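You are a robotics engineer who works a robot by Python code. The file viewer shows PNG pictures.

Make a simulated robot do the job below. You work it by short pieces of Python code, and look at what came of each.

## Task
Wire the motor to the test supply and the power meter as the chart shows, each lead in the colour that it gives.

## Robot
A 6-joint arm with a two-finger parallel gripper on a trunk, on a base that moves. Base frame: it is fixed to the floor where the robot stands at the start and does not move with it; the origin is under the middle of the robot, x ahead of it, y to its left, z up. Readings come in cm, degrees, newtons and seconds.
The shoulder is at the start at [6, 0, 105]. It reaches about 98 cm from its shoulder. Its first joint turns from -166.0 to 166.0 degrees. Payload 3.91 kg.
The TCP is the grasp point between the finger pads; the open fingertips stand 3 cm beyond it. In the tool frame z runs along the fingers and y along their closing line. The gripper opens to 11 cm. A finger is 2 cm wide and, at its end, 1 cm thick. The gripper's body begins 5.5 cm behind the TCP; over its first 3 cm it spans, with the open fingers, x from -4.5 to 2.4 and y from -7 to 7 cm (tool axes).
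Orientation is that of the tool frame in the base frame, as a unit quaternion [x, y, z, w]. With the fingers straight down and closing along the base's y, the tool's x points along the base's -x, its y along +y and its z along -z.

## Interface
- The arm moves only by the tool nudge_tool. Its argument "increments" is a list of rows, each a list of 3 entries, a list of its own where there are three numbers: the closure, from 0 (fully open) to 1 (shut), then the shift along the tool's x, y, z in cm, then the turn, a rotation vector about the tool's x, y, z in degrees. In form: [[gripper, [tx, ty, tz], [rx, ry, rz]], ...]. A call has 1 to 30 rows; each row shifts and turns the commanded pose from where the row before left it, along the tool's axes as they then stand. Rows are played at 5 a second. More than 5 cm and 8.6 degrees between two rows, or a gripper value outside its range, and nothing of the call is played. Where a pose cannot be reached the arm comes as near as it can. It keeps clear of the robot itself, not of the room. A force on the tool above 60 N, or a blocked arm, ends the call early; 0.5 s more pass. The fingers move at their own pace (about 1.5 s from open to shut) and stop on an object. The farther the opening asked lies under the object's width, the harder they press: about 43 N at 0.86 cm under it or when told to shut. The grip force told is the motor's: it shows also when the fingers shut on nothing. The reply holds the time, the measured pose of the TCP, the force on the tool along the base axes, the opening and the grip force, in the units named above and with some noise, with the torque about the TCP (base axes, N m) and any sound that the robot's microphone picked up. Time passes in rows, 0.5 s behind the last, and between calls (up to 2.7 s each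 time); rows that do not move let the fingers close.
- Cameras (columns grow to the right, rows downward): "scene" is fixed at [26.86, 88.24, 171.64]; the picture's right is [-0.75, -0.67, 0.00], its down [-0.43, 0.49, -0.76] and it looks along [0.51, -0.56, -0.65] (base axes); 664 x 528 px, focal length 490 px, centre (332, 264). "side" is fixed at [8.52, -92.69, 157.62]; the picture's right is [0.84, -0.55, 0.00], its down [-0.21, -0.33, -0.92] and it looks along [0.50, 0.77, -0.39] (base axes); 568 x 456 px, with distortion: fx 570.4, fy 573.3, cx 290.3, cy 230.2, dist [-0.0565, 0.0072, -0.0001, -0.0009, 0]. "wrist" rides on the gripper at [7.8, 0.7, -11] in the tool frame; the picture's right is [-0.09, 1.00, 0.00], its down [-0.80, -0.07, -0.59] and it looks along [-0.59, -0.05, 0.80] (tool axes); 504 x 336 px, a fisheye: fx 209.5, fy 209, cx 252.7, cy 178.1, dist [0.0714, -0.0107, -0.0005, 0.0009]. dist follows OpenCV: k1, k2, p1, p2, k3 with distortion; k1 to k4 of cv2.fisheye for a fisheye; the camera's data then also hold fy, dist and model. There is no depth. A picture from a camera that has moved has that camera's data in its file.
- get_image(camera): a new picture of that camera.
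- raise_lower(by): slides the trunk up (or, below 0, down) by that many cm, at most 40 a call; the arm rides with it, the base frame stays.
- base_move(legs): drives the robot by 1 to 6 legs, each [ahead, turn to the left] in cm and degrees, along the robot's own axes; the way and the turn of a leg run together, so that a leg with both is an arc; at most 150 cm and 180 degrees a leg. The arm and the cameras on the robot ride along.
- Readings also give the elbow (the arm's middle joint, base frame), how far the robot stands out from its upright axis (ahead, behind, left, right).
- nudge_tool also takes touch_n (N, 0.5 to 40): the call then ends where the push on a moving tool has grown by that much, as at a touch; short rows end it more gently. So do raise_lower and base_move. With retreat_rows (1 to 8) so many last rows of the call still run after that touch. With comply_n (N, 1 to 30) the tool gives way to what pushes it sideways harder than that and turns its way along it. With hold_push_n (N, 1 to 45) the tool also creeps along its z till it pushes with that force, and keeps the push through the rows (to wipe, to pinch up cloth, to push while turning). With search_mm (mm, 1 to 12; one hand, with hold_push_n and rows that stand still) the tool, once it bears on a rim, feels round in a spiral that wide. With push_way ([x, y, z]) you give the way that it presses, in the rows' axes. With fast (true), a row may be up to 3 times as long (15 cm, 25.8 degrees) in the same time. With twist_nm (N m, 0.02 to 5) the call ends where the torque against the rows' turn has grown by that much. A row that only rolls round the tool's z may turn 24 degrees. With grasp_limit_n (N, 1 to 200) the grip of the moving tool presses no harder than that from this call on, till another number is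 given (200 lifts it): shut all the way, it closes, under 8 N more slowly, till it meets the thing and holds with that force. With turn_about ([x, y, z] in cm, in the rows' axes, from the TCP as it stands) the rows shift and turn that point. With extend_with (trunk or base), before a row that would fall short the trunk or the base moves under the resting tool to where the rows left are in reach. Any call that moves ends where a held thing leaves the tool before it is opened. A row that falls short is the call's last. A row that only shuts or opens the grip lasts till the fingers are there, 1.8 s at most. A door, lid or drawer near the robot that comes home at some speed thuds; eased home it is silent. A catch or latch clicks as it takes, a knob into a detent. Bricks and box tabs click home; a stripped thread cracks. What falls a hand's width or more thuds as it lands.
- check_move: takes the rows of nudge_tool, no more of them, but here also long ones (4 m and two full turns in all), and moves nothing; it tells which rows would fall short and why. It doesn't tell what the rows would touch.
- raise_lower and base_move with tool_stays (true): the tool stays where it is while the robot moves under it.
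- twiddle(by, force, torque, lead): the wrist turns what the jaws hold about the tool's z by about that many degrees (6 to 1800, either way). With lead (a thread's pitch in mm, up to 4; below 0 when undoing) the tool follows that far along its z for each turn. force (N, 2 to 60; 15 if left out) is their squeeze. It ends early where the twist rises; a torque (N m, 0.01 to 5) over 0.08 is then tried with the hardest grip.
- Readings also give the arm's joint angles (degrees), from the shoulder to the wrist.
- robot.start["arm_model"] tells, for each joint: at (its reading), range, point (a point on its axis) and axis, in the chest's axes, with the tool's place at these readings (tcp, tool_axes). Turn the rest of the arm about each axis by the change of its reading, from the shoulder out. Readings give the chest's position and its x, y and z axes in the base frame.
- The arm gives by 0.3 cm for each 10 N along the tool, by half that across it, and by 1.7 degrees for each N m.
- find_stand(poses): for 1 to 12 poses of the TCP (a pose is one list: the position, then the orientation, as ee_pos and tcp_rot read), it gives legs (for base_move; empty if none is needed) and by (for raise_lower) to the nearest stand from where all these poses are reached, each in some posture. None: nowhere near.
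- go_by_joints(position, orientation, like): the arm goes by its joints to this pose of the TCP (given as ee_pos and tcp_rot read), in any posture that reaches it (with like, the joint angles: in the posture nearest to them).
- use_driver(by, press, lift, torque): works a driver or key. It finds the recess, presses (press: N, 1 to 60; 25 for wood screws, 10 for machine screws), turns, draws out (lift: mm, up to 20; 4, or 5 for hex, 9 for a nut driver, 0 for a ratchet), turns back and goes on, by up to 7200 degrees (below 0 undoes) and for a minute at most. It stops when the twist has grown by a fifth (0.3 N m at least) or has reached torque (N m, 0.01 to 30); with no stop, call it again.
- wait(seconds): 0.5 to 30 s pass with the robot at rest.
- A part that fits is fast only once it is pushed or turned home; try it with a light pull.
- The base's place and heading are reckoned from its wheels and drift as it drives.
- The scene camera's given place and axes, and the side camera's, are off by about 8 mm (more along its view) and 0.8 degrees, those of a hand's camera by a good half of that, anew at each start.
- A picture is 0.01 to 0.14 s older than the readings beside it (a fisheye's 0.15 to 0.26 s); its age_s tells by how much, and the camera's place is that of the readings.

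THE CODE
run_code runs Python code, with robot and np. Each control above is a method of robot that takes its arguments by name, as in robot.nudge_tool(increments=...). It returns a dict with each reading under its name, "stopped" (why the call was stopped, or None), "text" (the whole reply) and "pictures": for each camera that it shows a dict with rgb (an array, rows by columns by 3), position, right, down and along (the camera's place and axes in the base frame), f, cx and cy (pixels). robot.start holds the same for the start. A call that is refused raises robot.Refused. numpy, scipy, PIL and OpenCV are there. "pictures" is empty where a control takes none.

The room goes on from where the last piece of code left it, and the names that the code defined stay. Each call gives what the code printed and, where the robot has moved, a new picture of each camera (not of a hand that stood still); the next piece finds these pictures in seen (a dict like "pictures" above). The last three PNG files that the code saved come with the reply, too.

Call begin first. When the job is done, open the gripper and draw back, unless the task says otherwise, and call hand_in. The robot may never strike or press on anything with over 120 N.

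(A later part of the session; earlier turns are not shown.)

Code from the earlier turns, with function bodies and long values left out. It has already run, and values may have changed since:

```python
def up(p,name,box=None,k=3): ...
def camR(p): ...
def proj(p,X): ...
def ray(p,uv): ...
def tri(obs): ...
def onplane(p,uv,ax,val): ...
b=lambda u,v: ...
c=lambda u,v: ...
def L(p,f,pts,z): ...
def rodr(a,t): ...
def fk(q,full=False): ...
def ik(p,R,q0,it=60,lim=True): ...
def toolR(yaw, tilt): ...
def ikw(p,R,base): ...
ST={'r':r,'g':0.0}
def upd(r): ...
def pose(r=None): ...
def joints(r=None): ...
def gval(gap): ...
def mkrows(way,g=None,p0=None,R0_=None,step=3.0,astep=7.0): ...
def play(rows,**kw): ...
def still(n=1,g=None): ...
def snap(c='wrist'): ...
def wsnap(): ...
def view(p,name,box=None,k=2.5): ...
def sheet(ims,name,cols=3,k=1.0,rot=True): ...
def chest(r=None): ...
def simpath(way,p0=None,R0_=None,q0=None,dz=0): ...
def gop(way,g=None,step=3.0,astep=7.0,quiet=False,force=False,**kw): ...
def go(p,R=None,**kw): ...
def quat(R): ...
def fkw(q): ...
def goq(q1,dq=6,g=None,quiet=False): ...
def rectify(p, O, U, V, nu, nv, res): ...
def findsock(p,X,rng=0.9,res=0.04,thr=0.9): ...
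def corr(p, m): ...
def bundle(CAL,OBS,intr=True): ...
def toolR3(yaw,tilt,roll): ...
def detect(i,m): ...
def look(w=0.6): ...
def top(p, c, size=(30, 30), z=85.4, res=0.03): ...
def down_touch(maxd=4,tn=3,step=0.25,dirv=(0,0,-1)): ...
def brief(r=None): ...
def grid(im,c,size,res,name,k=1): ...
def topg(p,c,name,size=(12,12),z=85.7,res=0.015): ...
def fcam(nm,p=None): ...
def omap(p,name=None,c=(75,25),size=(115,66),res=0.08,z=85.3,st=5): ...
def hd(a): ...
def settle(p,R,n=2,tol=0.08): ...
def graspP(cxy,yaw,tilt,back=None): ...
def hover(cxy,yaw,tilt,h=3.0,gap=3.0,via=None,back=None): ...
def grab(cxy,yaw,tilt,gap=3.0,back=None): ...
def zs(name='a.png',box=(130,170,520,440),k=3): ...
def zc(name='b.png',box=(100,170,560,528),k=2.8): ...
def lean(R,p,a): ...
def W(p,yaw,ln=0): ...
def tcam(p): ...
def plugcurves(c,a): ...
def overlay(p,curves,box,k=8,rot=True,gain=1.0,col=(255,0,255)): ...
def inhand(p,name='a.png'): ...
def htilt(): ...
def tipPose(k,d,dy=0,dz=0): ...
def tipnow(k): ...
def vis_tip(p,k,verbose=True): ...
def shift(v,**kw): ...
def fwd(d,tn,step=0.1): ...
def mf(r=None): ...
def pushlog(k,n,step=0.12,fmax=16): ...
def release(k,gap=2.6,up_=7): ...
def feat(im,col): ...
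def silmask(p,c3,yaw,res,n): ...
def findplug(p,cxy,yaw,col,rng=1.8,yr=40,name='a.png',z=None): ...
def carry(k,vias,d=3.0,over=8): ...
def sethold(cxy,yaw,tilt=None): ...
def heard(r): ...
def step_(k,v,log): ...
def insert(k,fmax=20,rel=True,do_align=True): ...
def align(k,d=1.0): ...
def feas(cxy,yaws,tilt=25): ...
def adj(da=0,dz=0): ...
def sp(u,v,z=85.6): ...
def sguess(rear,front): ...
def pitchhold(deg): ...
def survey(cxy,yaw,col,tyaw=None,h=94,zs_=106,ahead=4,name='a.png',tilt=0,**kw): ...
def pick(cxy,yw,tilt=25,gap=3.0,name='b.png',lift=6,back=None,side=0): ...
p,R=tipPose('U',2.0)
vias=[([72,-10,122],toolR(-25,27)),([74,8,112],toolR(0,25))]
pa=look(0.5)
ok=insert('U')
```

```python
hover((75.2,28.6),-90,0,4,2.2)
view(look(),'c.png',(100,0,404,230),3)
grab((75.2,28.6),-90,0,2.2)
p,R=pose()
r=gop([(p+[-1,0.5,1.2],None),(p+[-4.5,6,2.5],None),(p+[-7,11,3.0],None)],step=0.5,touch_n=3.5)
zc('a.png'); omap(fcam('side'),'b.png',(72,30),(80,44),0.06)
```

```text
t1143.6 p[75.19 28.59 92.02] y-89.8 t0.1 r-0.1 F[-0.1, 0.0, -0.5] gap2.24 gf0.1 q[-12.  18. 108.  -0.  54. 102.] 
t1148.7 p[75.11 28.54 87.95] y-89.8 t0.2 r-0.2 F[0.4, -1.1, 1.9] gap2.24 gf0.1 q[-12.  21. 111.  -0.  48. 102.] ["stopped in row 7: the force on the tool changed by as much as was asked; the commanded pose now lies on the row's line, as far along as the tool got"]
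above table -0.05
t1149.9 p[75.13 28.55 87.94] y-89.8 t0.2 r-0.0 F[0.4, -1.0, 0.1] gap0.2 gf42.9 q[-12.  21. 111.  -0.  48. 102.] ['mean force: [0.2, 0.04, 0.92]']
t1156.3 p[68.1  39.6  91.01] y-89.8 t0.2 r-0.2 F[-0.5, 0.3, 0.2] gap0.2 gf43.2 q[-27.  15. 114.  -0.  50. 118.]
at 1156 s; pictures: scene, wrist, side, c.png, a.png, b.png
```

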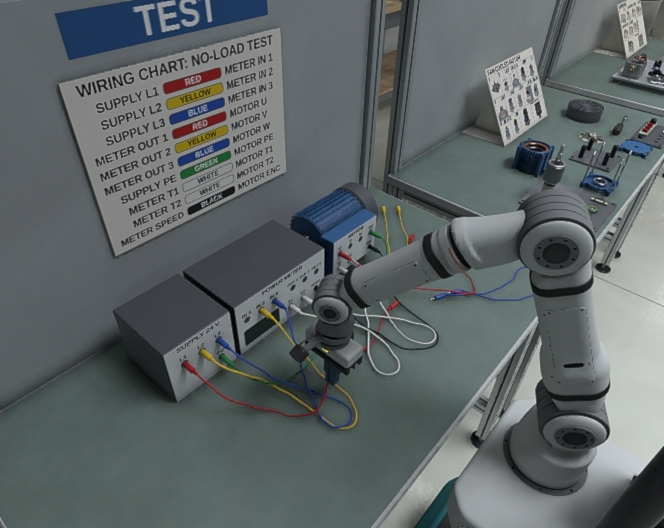

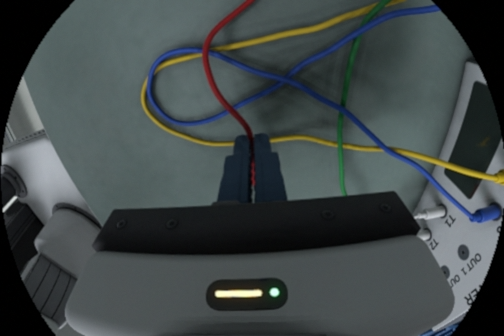

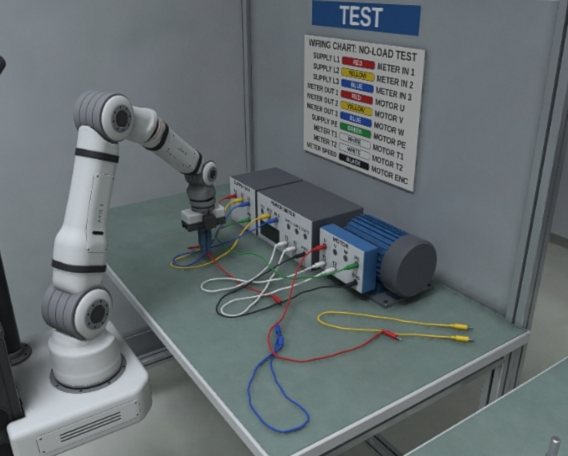

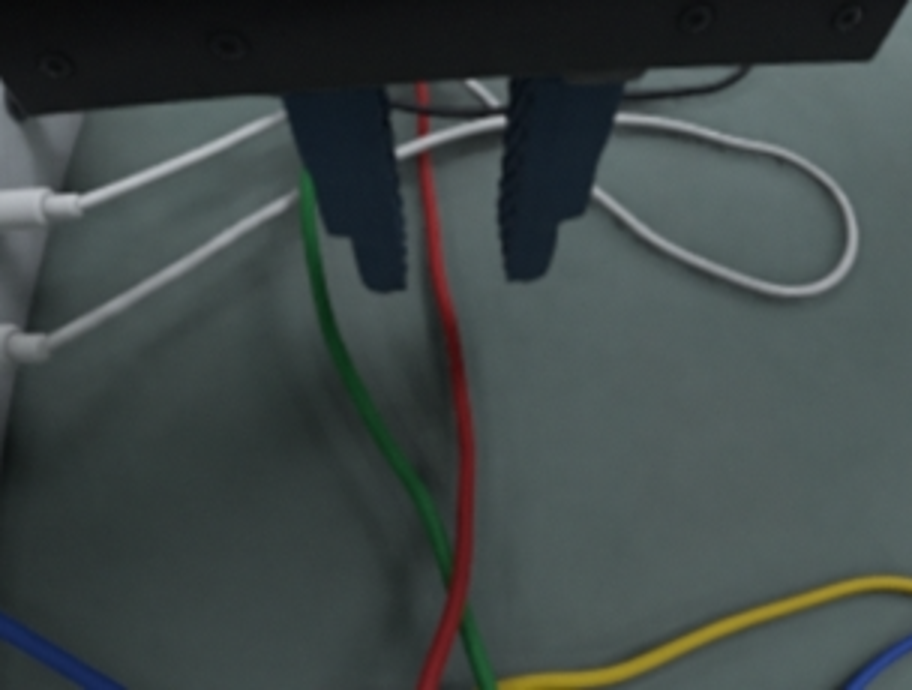

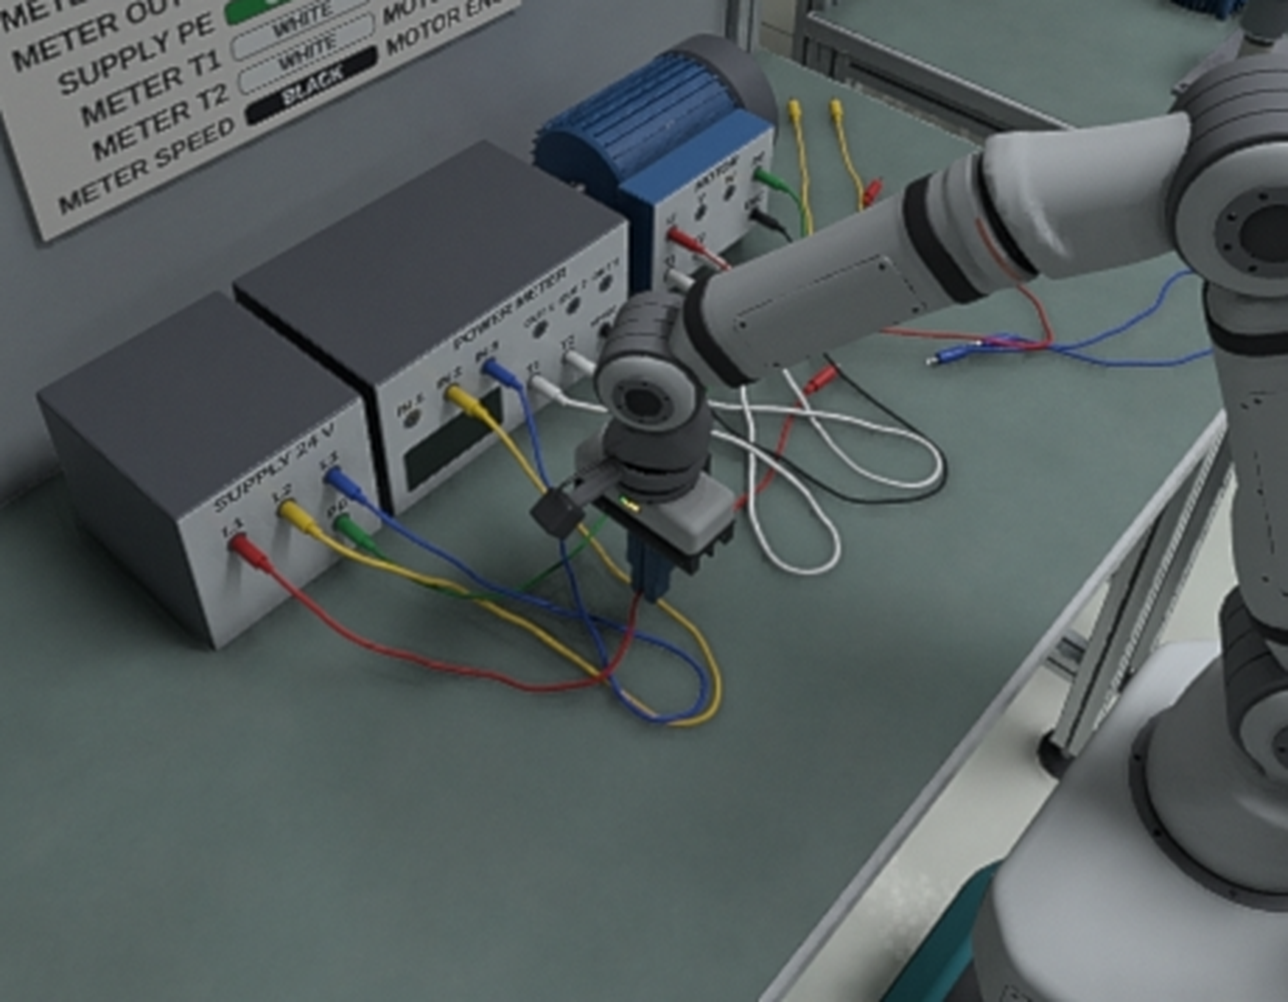

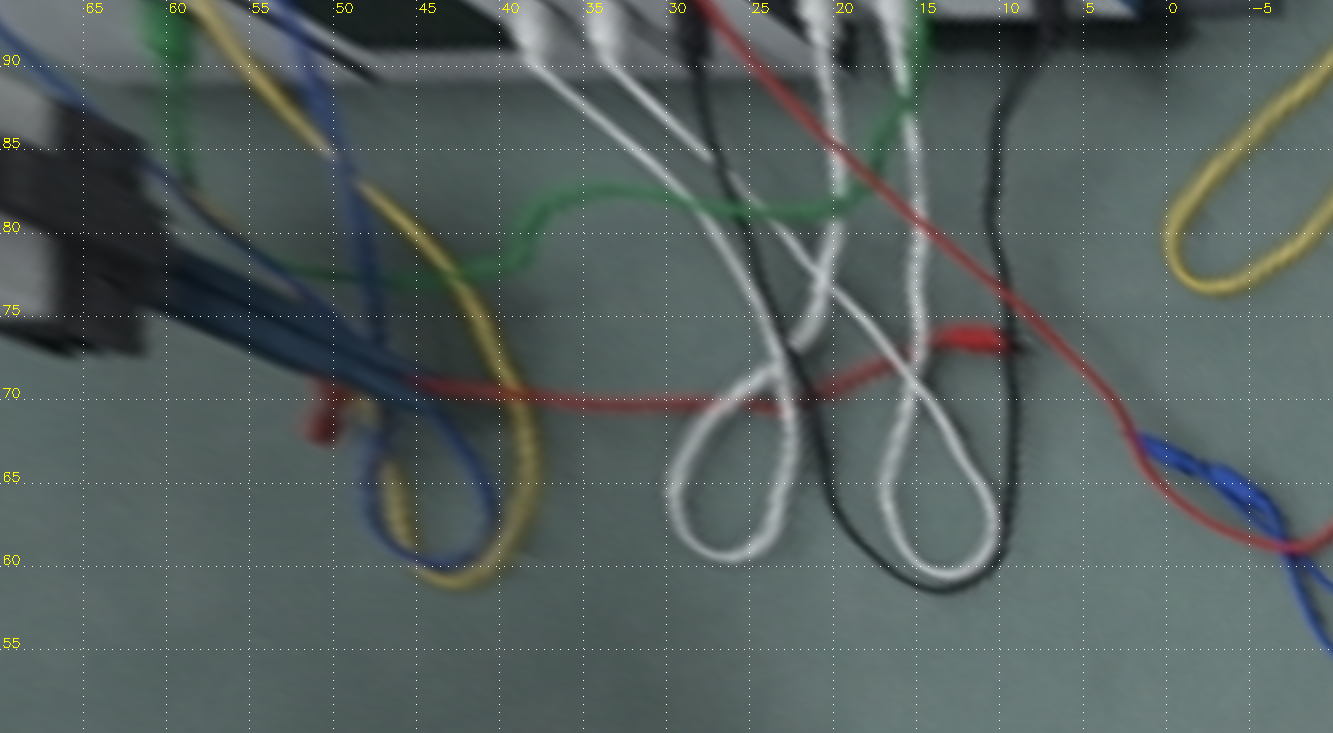

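```python
p,R=pose()
r=gop([(p+[0,10,0.7],None)],step=0.5,touch_n=3.5)
omap(fcam('side'),'b.png',(72,30),(80,44),0.06); zs('a.png',(150,190,390,350),5)
```

```text
t1161.0 p[68.12 49.52 91.64] y-90.0 t-0.2 r0.2 F[-0.6, -1.2, 0.0] gap0.2 gf42.9 q[-38.  22. 104.   0.  54. 128.]
at 1161 s; pictures: scene, wrist, side, b.png, a.png
```

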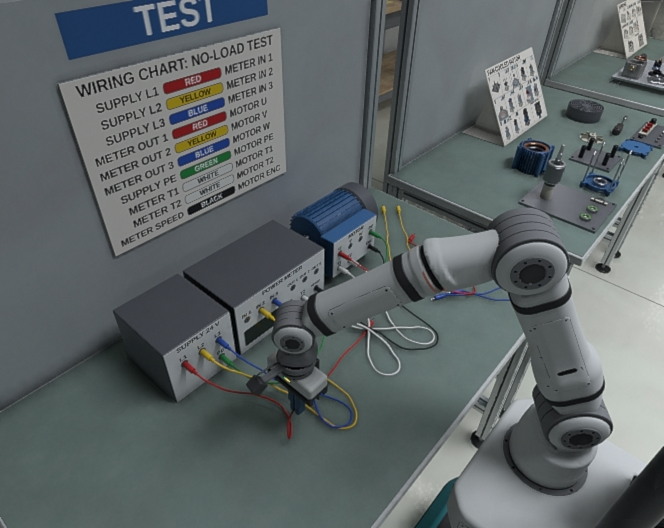

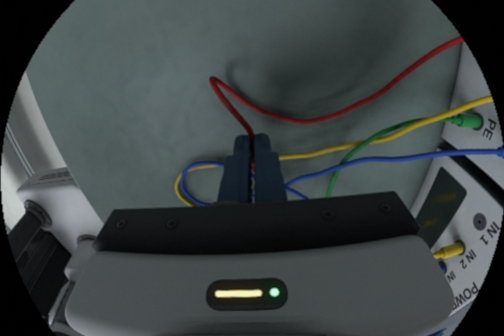

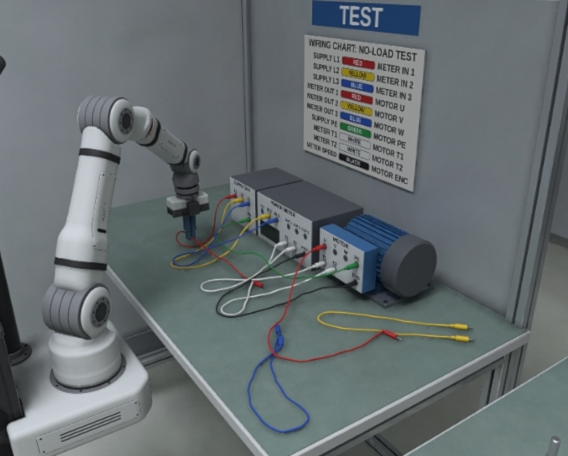

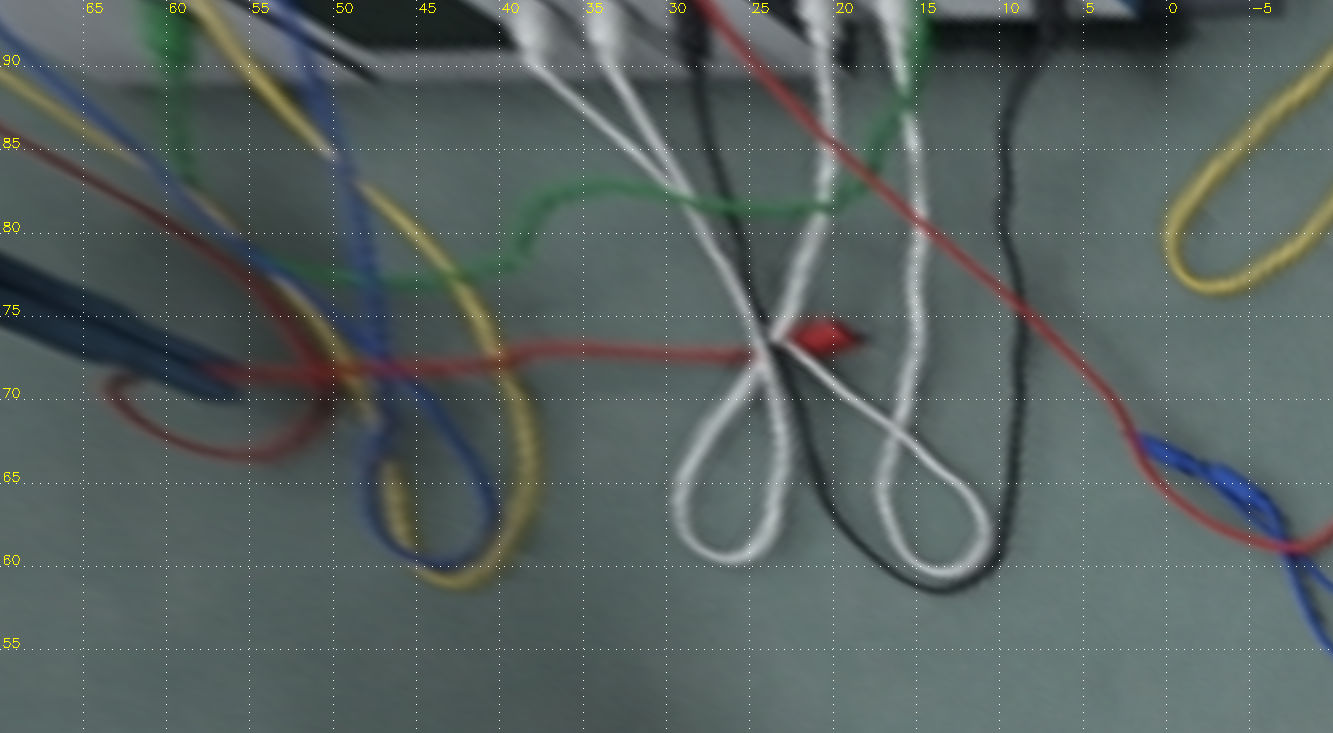

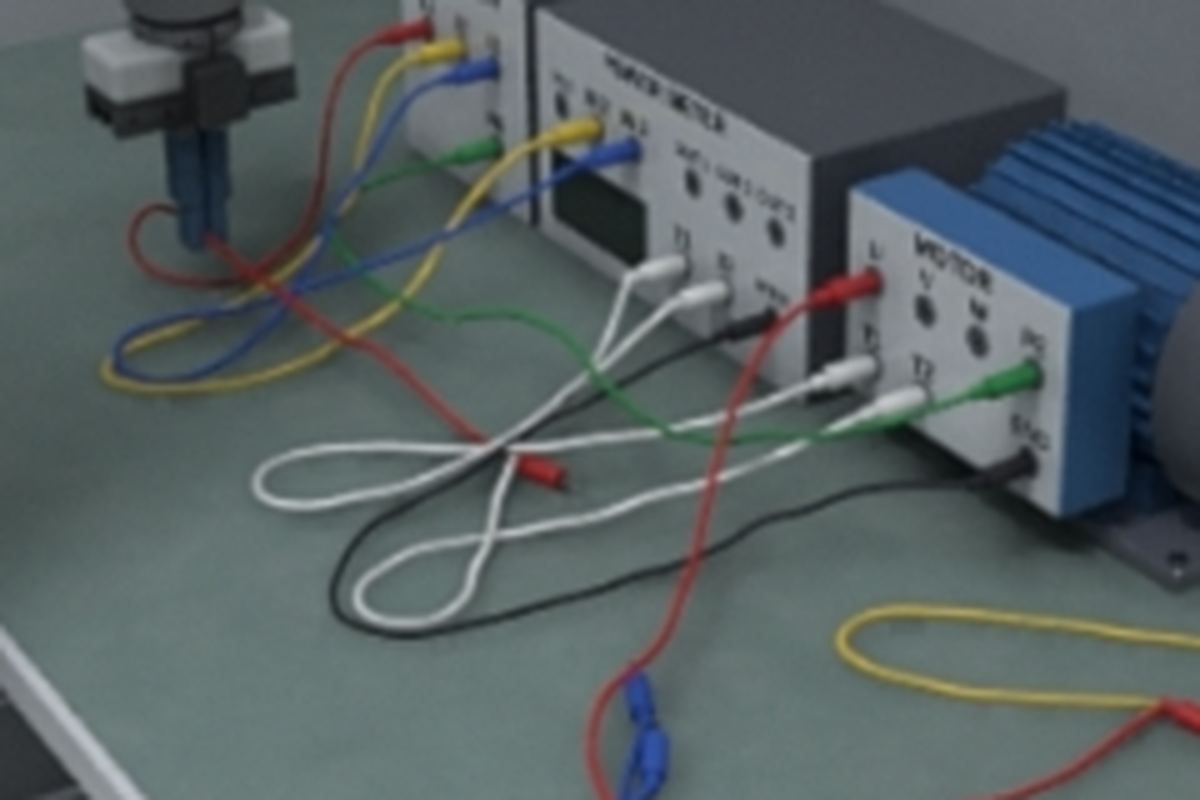

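```python
p,R=pose()
r=gop([(p+[0,7,0.0],None)],step=0.5,touch_n=3.5)
omap(fcam('side'),'b.png',(72,30),(80,44),0.06); zs('a.png',(150,190,390,350),5)
```

```text
t1164.2 p[68.19 56.62 91.63] y-90.0 t-0.2 r0.2 F[0.6, -0.2, 0.1] gap0.2 gf42.9 q[-43.  27.  95.   0.  58. 134.]
at 1164 s; pictures: scene, wrist, side, b.png, a.png
```

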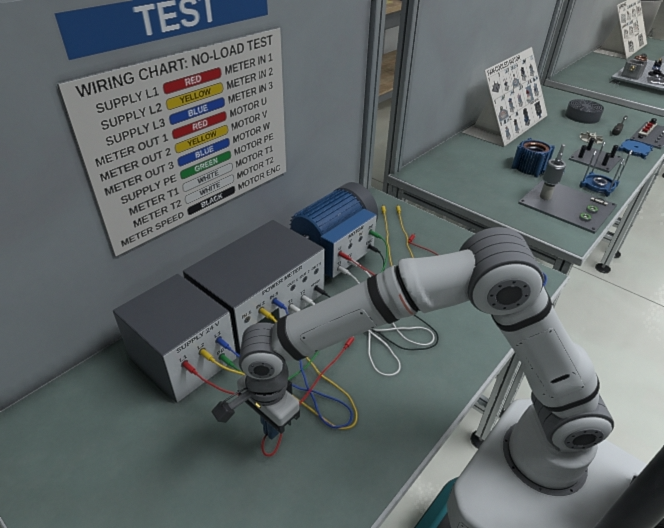

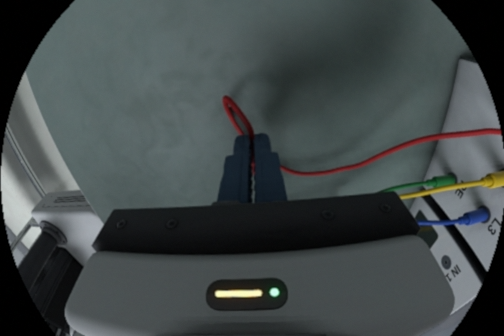

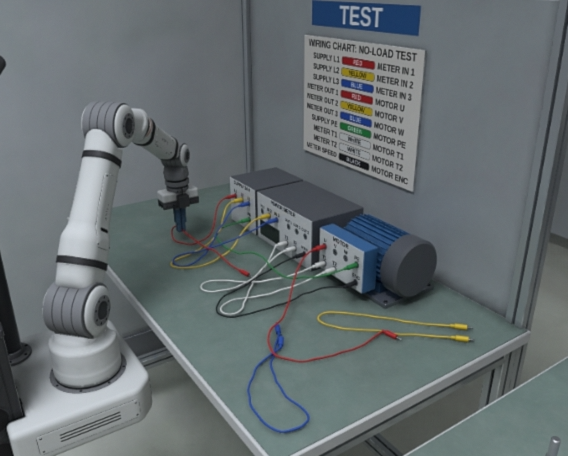

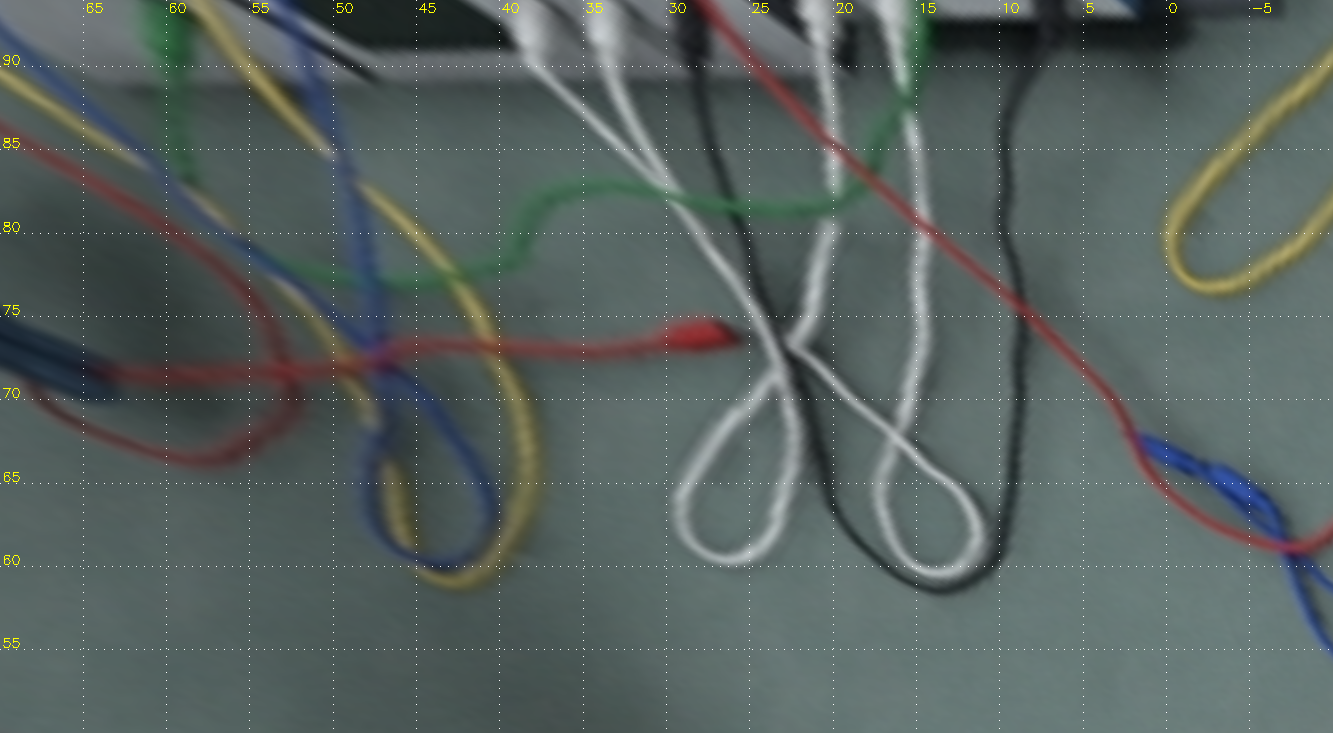

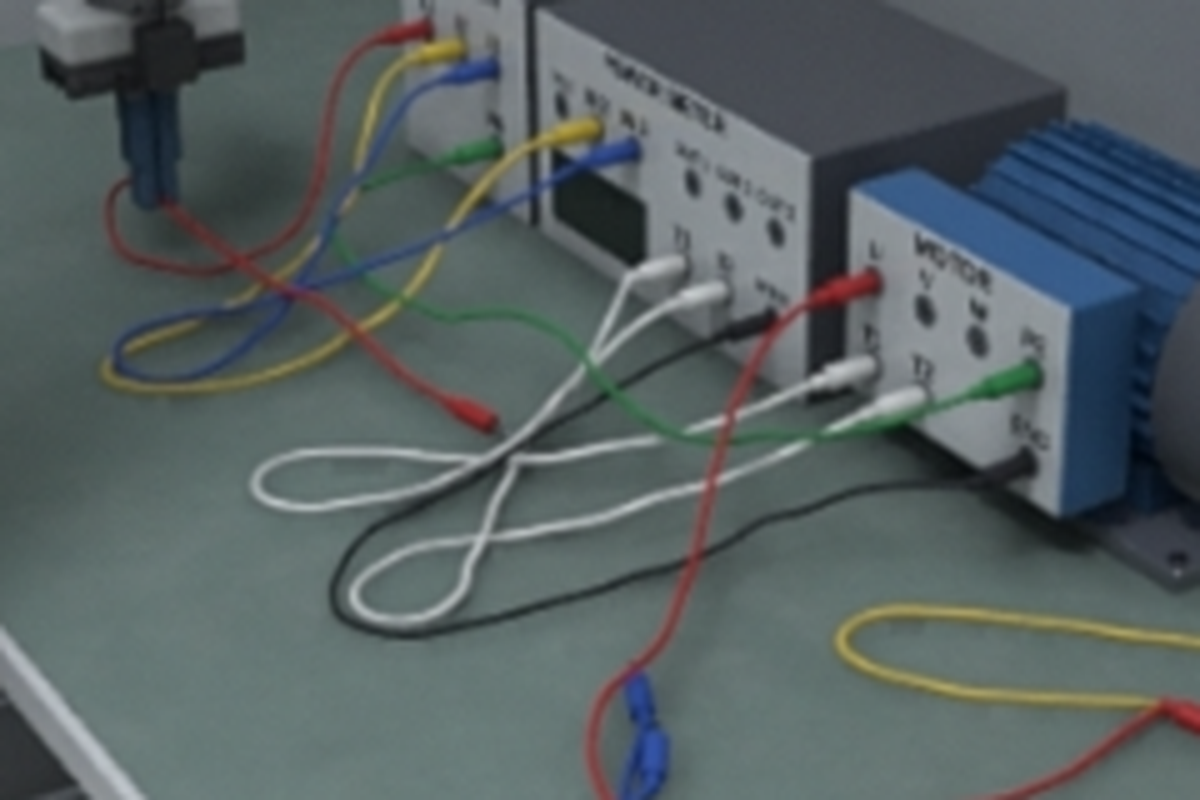

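```python
p,R=pose()
r=gop([(p+[-1,2.5,-0.5],None),(p+[-2,2.5,-2.3],None)],step=0.5,touch_n=3.5)
play(still(3,gval(3)))
p,R=pose(); gop([(p+[0,0,10],None)],step=1.5)
omap(fcam('side'),'b.png',(72,35),(80,44),0.06)
c,y=survey((73.3,30),-90,'r',h=95,zs_=101,rng=3)
```

```text
t1166.7 p[66.2  59.23 89.46] y-90.0 t-0.2 r0.2 F[-0.1, -0.7, 1.1] gap0.2 gf43.2 q[-47.  29.  95.   0.  55. 137.] 
t1169.8 p[66.31 59.17 99.4 ] y-90.0 t-0.2 r0.2 F[0.1, 0.4, 0.3] gap2.99 gf0.2 q[-46.  24.  87.   0.  69. 137.] 
t1174.1 p[72.96 26.14 94.92] y-89.8 t-0.0 r-0.2 F[-0.2, -0.1, 0.8] gap6.02 gf0.1 q[ -9.  13. 111.   0.  57. 100.] ['mean force: [0.32, -0.04, 0.0]']
plug [73.22 30.32] yaw -80.0 score 30.8
at 1174 s; pictures: scene, wrist, side, b.png, a.png
```

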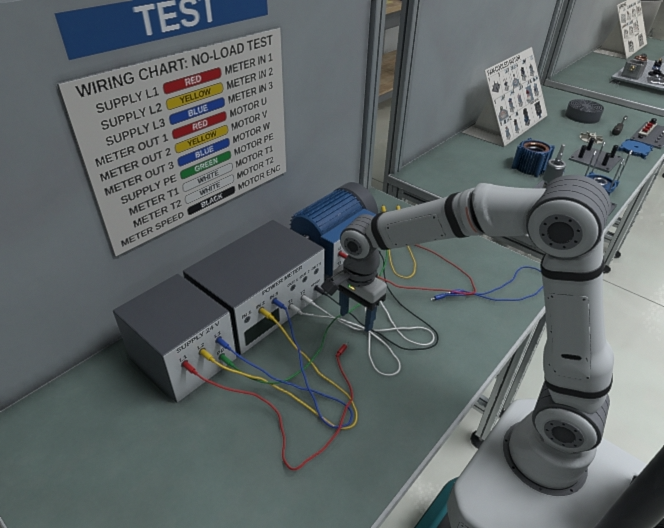

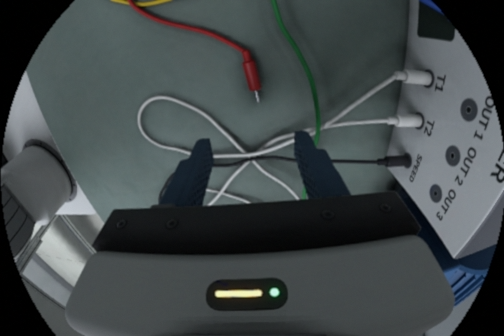

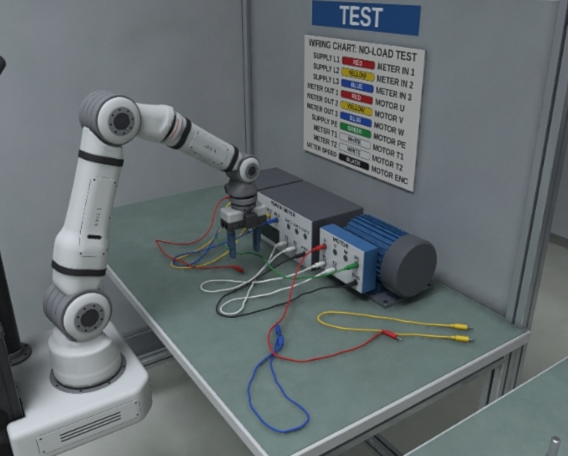

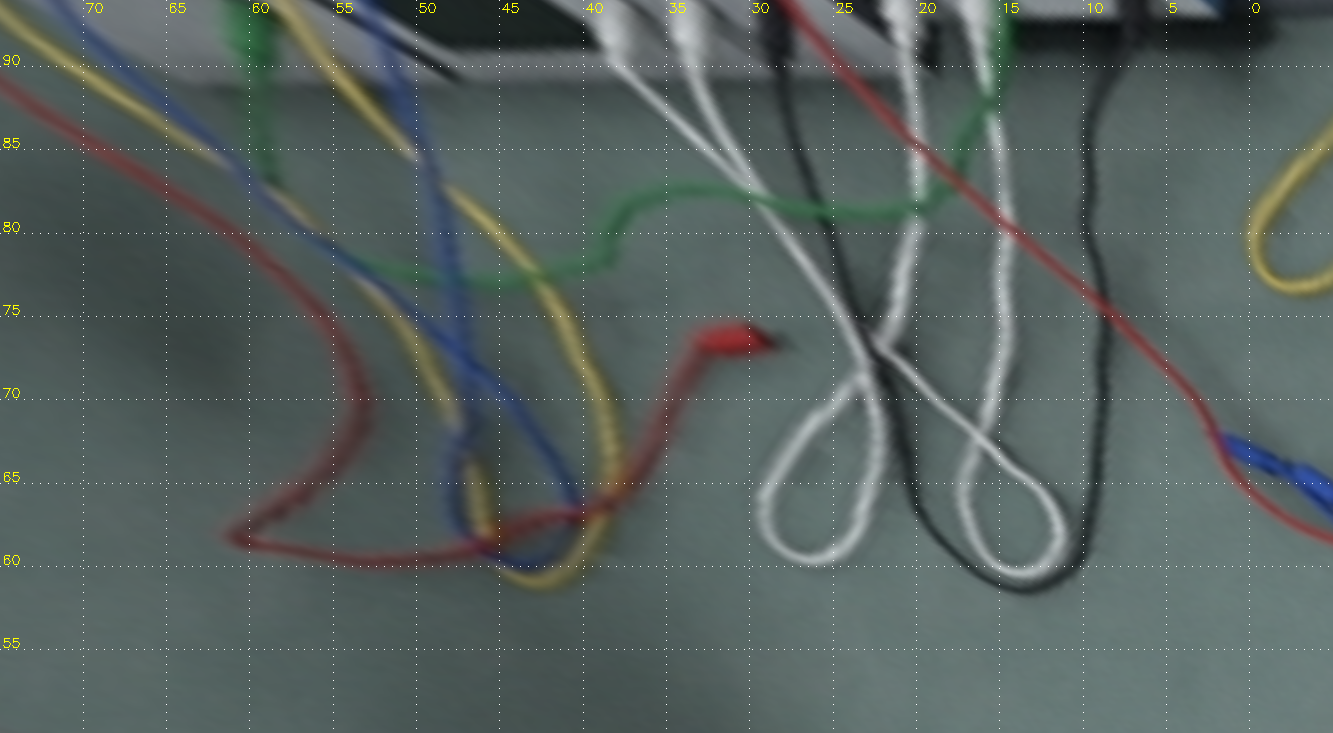

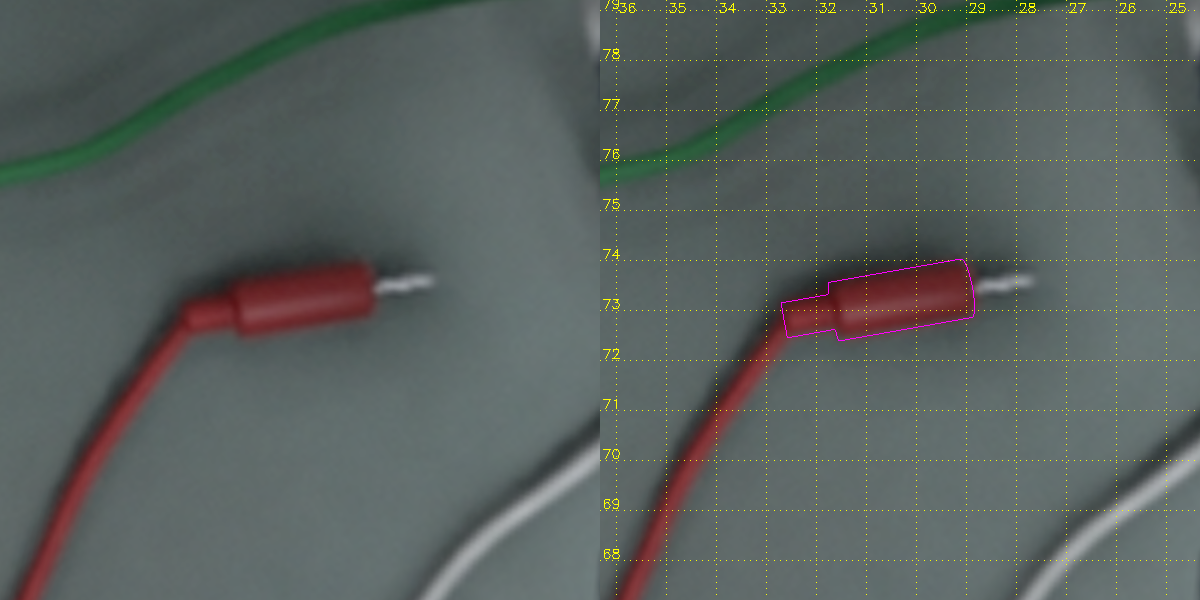

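```python
feas(c,[-81])
pick(c,-81,25,2.8)
zc('a.png')
```

```text
-81 [-26.  24. 111. -29.  57. 126.] 0.0
t1180.2 p[72.95 31.56 88.27] y-81.1 t25.1 r0.5 F[0.2, -1.0, 1.3] gap2.8 gf0.0 q[-26.  23. 111. -29.  57. 126.] ["stopped in row 7: the force on the tool changed by as much as was asked; the commanded pose now lies on the row's line, as far along as the tool got"]
above table 0.15
t1181.3 p[72.79 31.54 88.19] y-81.1 t25.1 r0.3 F[0.2, 0.4, 1.3] gap1.03 gf43.1 q[-26.  23. 111. -29.  57. 126.] ['mean force: [-0.28, -0.07, 0.84]']
held centre [-0.08  0.    2.82] along 1.27 tilt 25.1
t1183.6 p[72.91 31.75 94.23] y-81.1 t25.1 r0.5 F[0.0, 0.2, -0.5] gap1.03 gf42.7 q[-26.  18. 108. -27.  64. 122.] ['mean force: [-0.24, 0.11, -0.06]']
at 1184 s; pictures: scene, wrist, side, b.png, a.png
```

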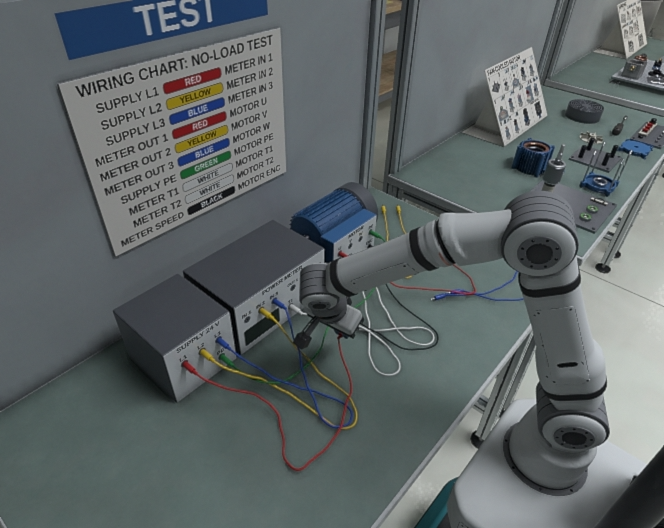

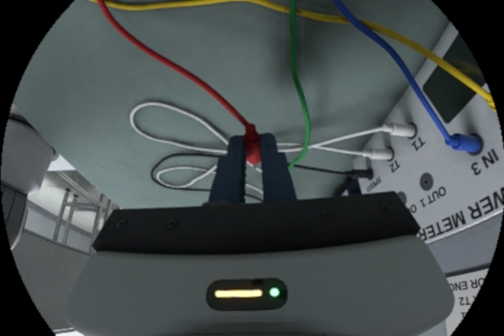

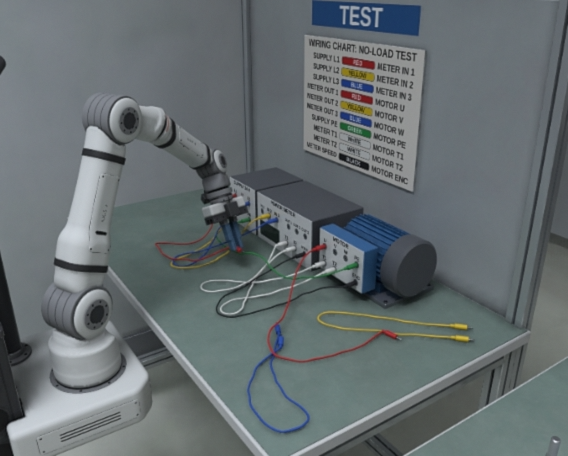

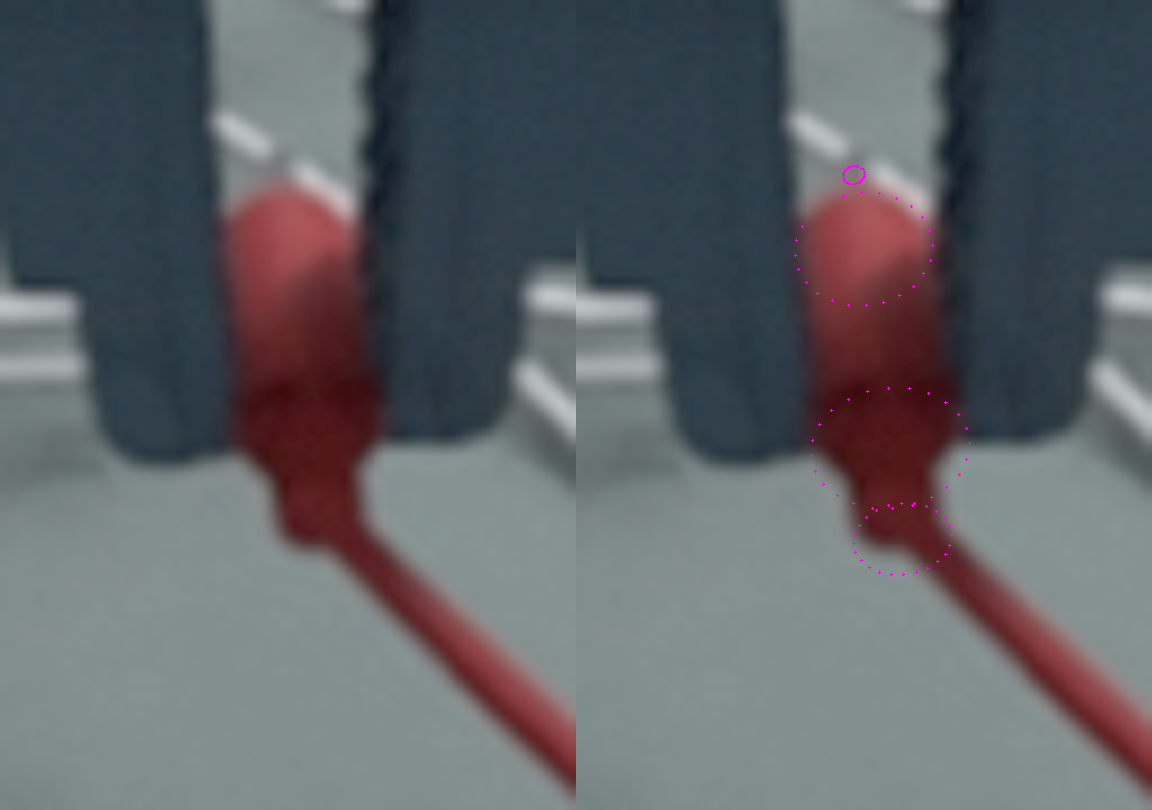

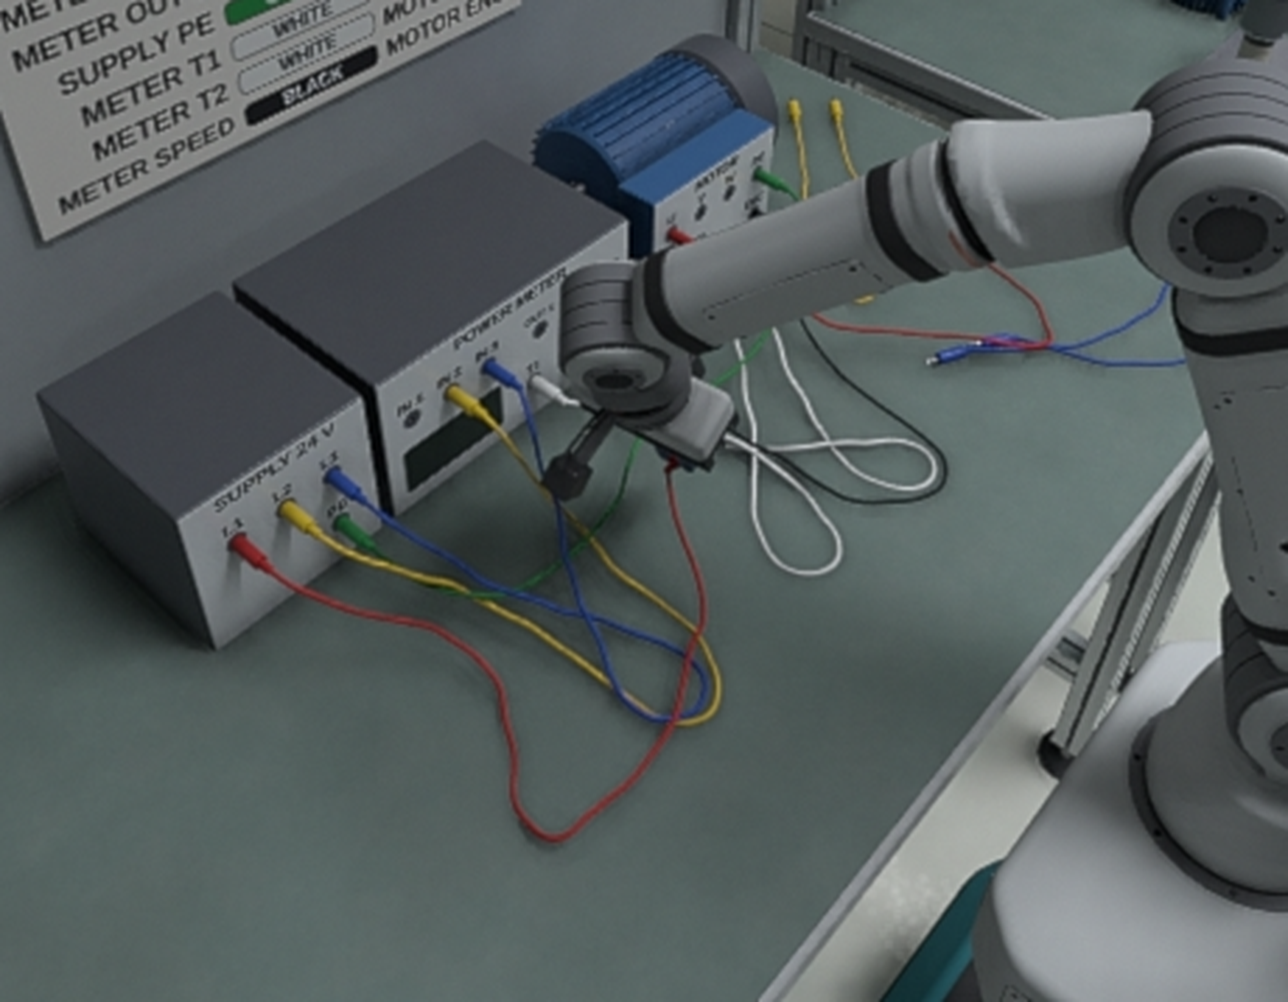

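```python
adj(0.12,0.03)
vias=[([73,35,102],toolR(-60,25)),([76,42,104],toolR(-10,25))]
carry('IN1',vias,d=2.0,over=6)
pa=look(0.5); print(vis_tip(pa,'IN1')); view(pa,'b.png',(130,60,380,260),4)
```

```text
t1190.2 p[83.29 43.55 96.87] y0.7 t24.8 r0.2 F[0.2, -0.3, 0.6] gap1.03 gf43.5 q[-28.  22.  97. -18.  40.  39.] ['mean force: [-0.24, 0.02, -0.08]']
seen [('OUT1', [0.09, -0.12]), ('OUT2', [0.08, -0.13])] tip off [-2.01 -0.11 -0.1 ]
[-2.01 -0.11 -0.1 ]
at 1191 s; pictures: scene, wrist, side, b.png
```

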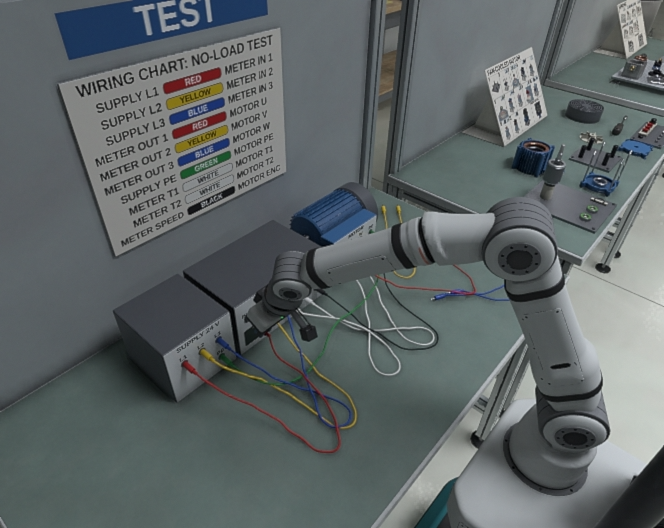

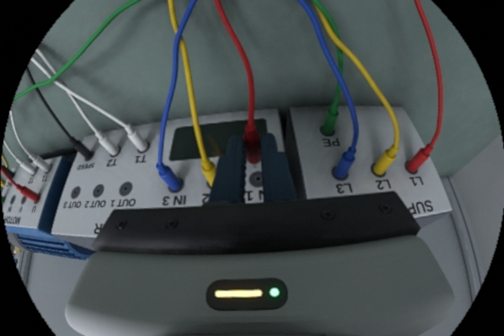

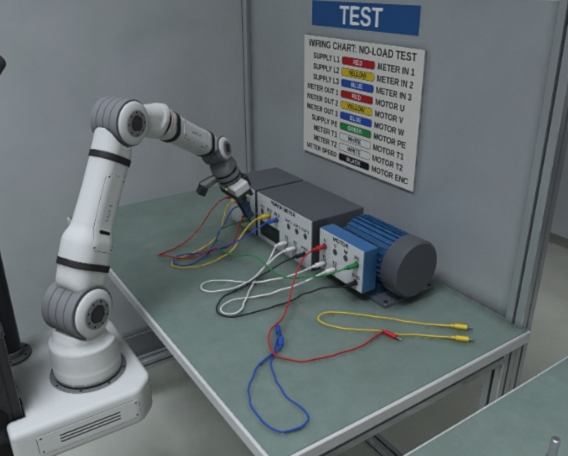

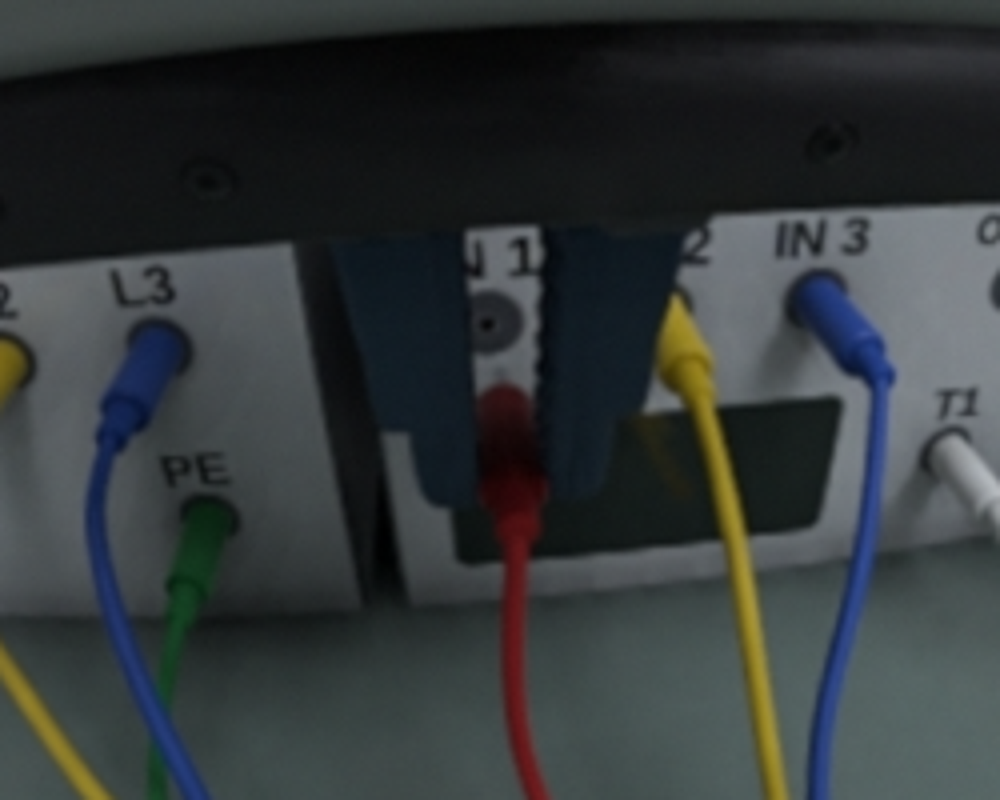

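```python
ok=insert('IN1'); print(ok); zc('a.png'); omap(fcam('side'),'b.png',(76,0),(70,64),0.06)
```

```text
seen [('OUT1', [-0.26, -0.2]), ('OUT2', [-0.28, -0.2])] tip off [-1.    0.21  0.15]
seen [('OUT1', [-0.07, 0.01]), ('OUT2', [-0.07, 0.02])] tip off [-0.94  0.03  0.03]
first [0.24 0.19 0.15] [-2.4  0.4 -0.7] [] stopped=False | 0.29:-4,2,-0 | 0.51:-3,1,-2 | 0.57:-6,-1,0 | 0.70:-8,-1,1 | 0.74:-9,-1,2 | 1.04:-8,-1,-0 | 1.08:-8,-1,-1heard: snap | 1.21:-10,-1,-2 | 1.20:-14,-1,-1
pull 1.20:-10,-1,1 | 1.21:-5,0,1 | 1.21:-3,-1,1 | 1.24:-1,-0,3 | 1.24:3,0,3 | 1.24:-0,-0,3
SEATED IN1 1.2
t1213.4 p[ 83.31  43.99 107.  ] y0.8 t25.1 r-0.4 F[-0.6, 0.2, -0.1] gap2.62 gf0.1 q[-28.  18.  86. -15.  54.  35.] 
True
at 1213 s; pictures: scene, wrist, side, a.png, b.png
```

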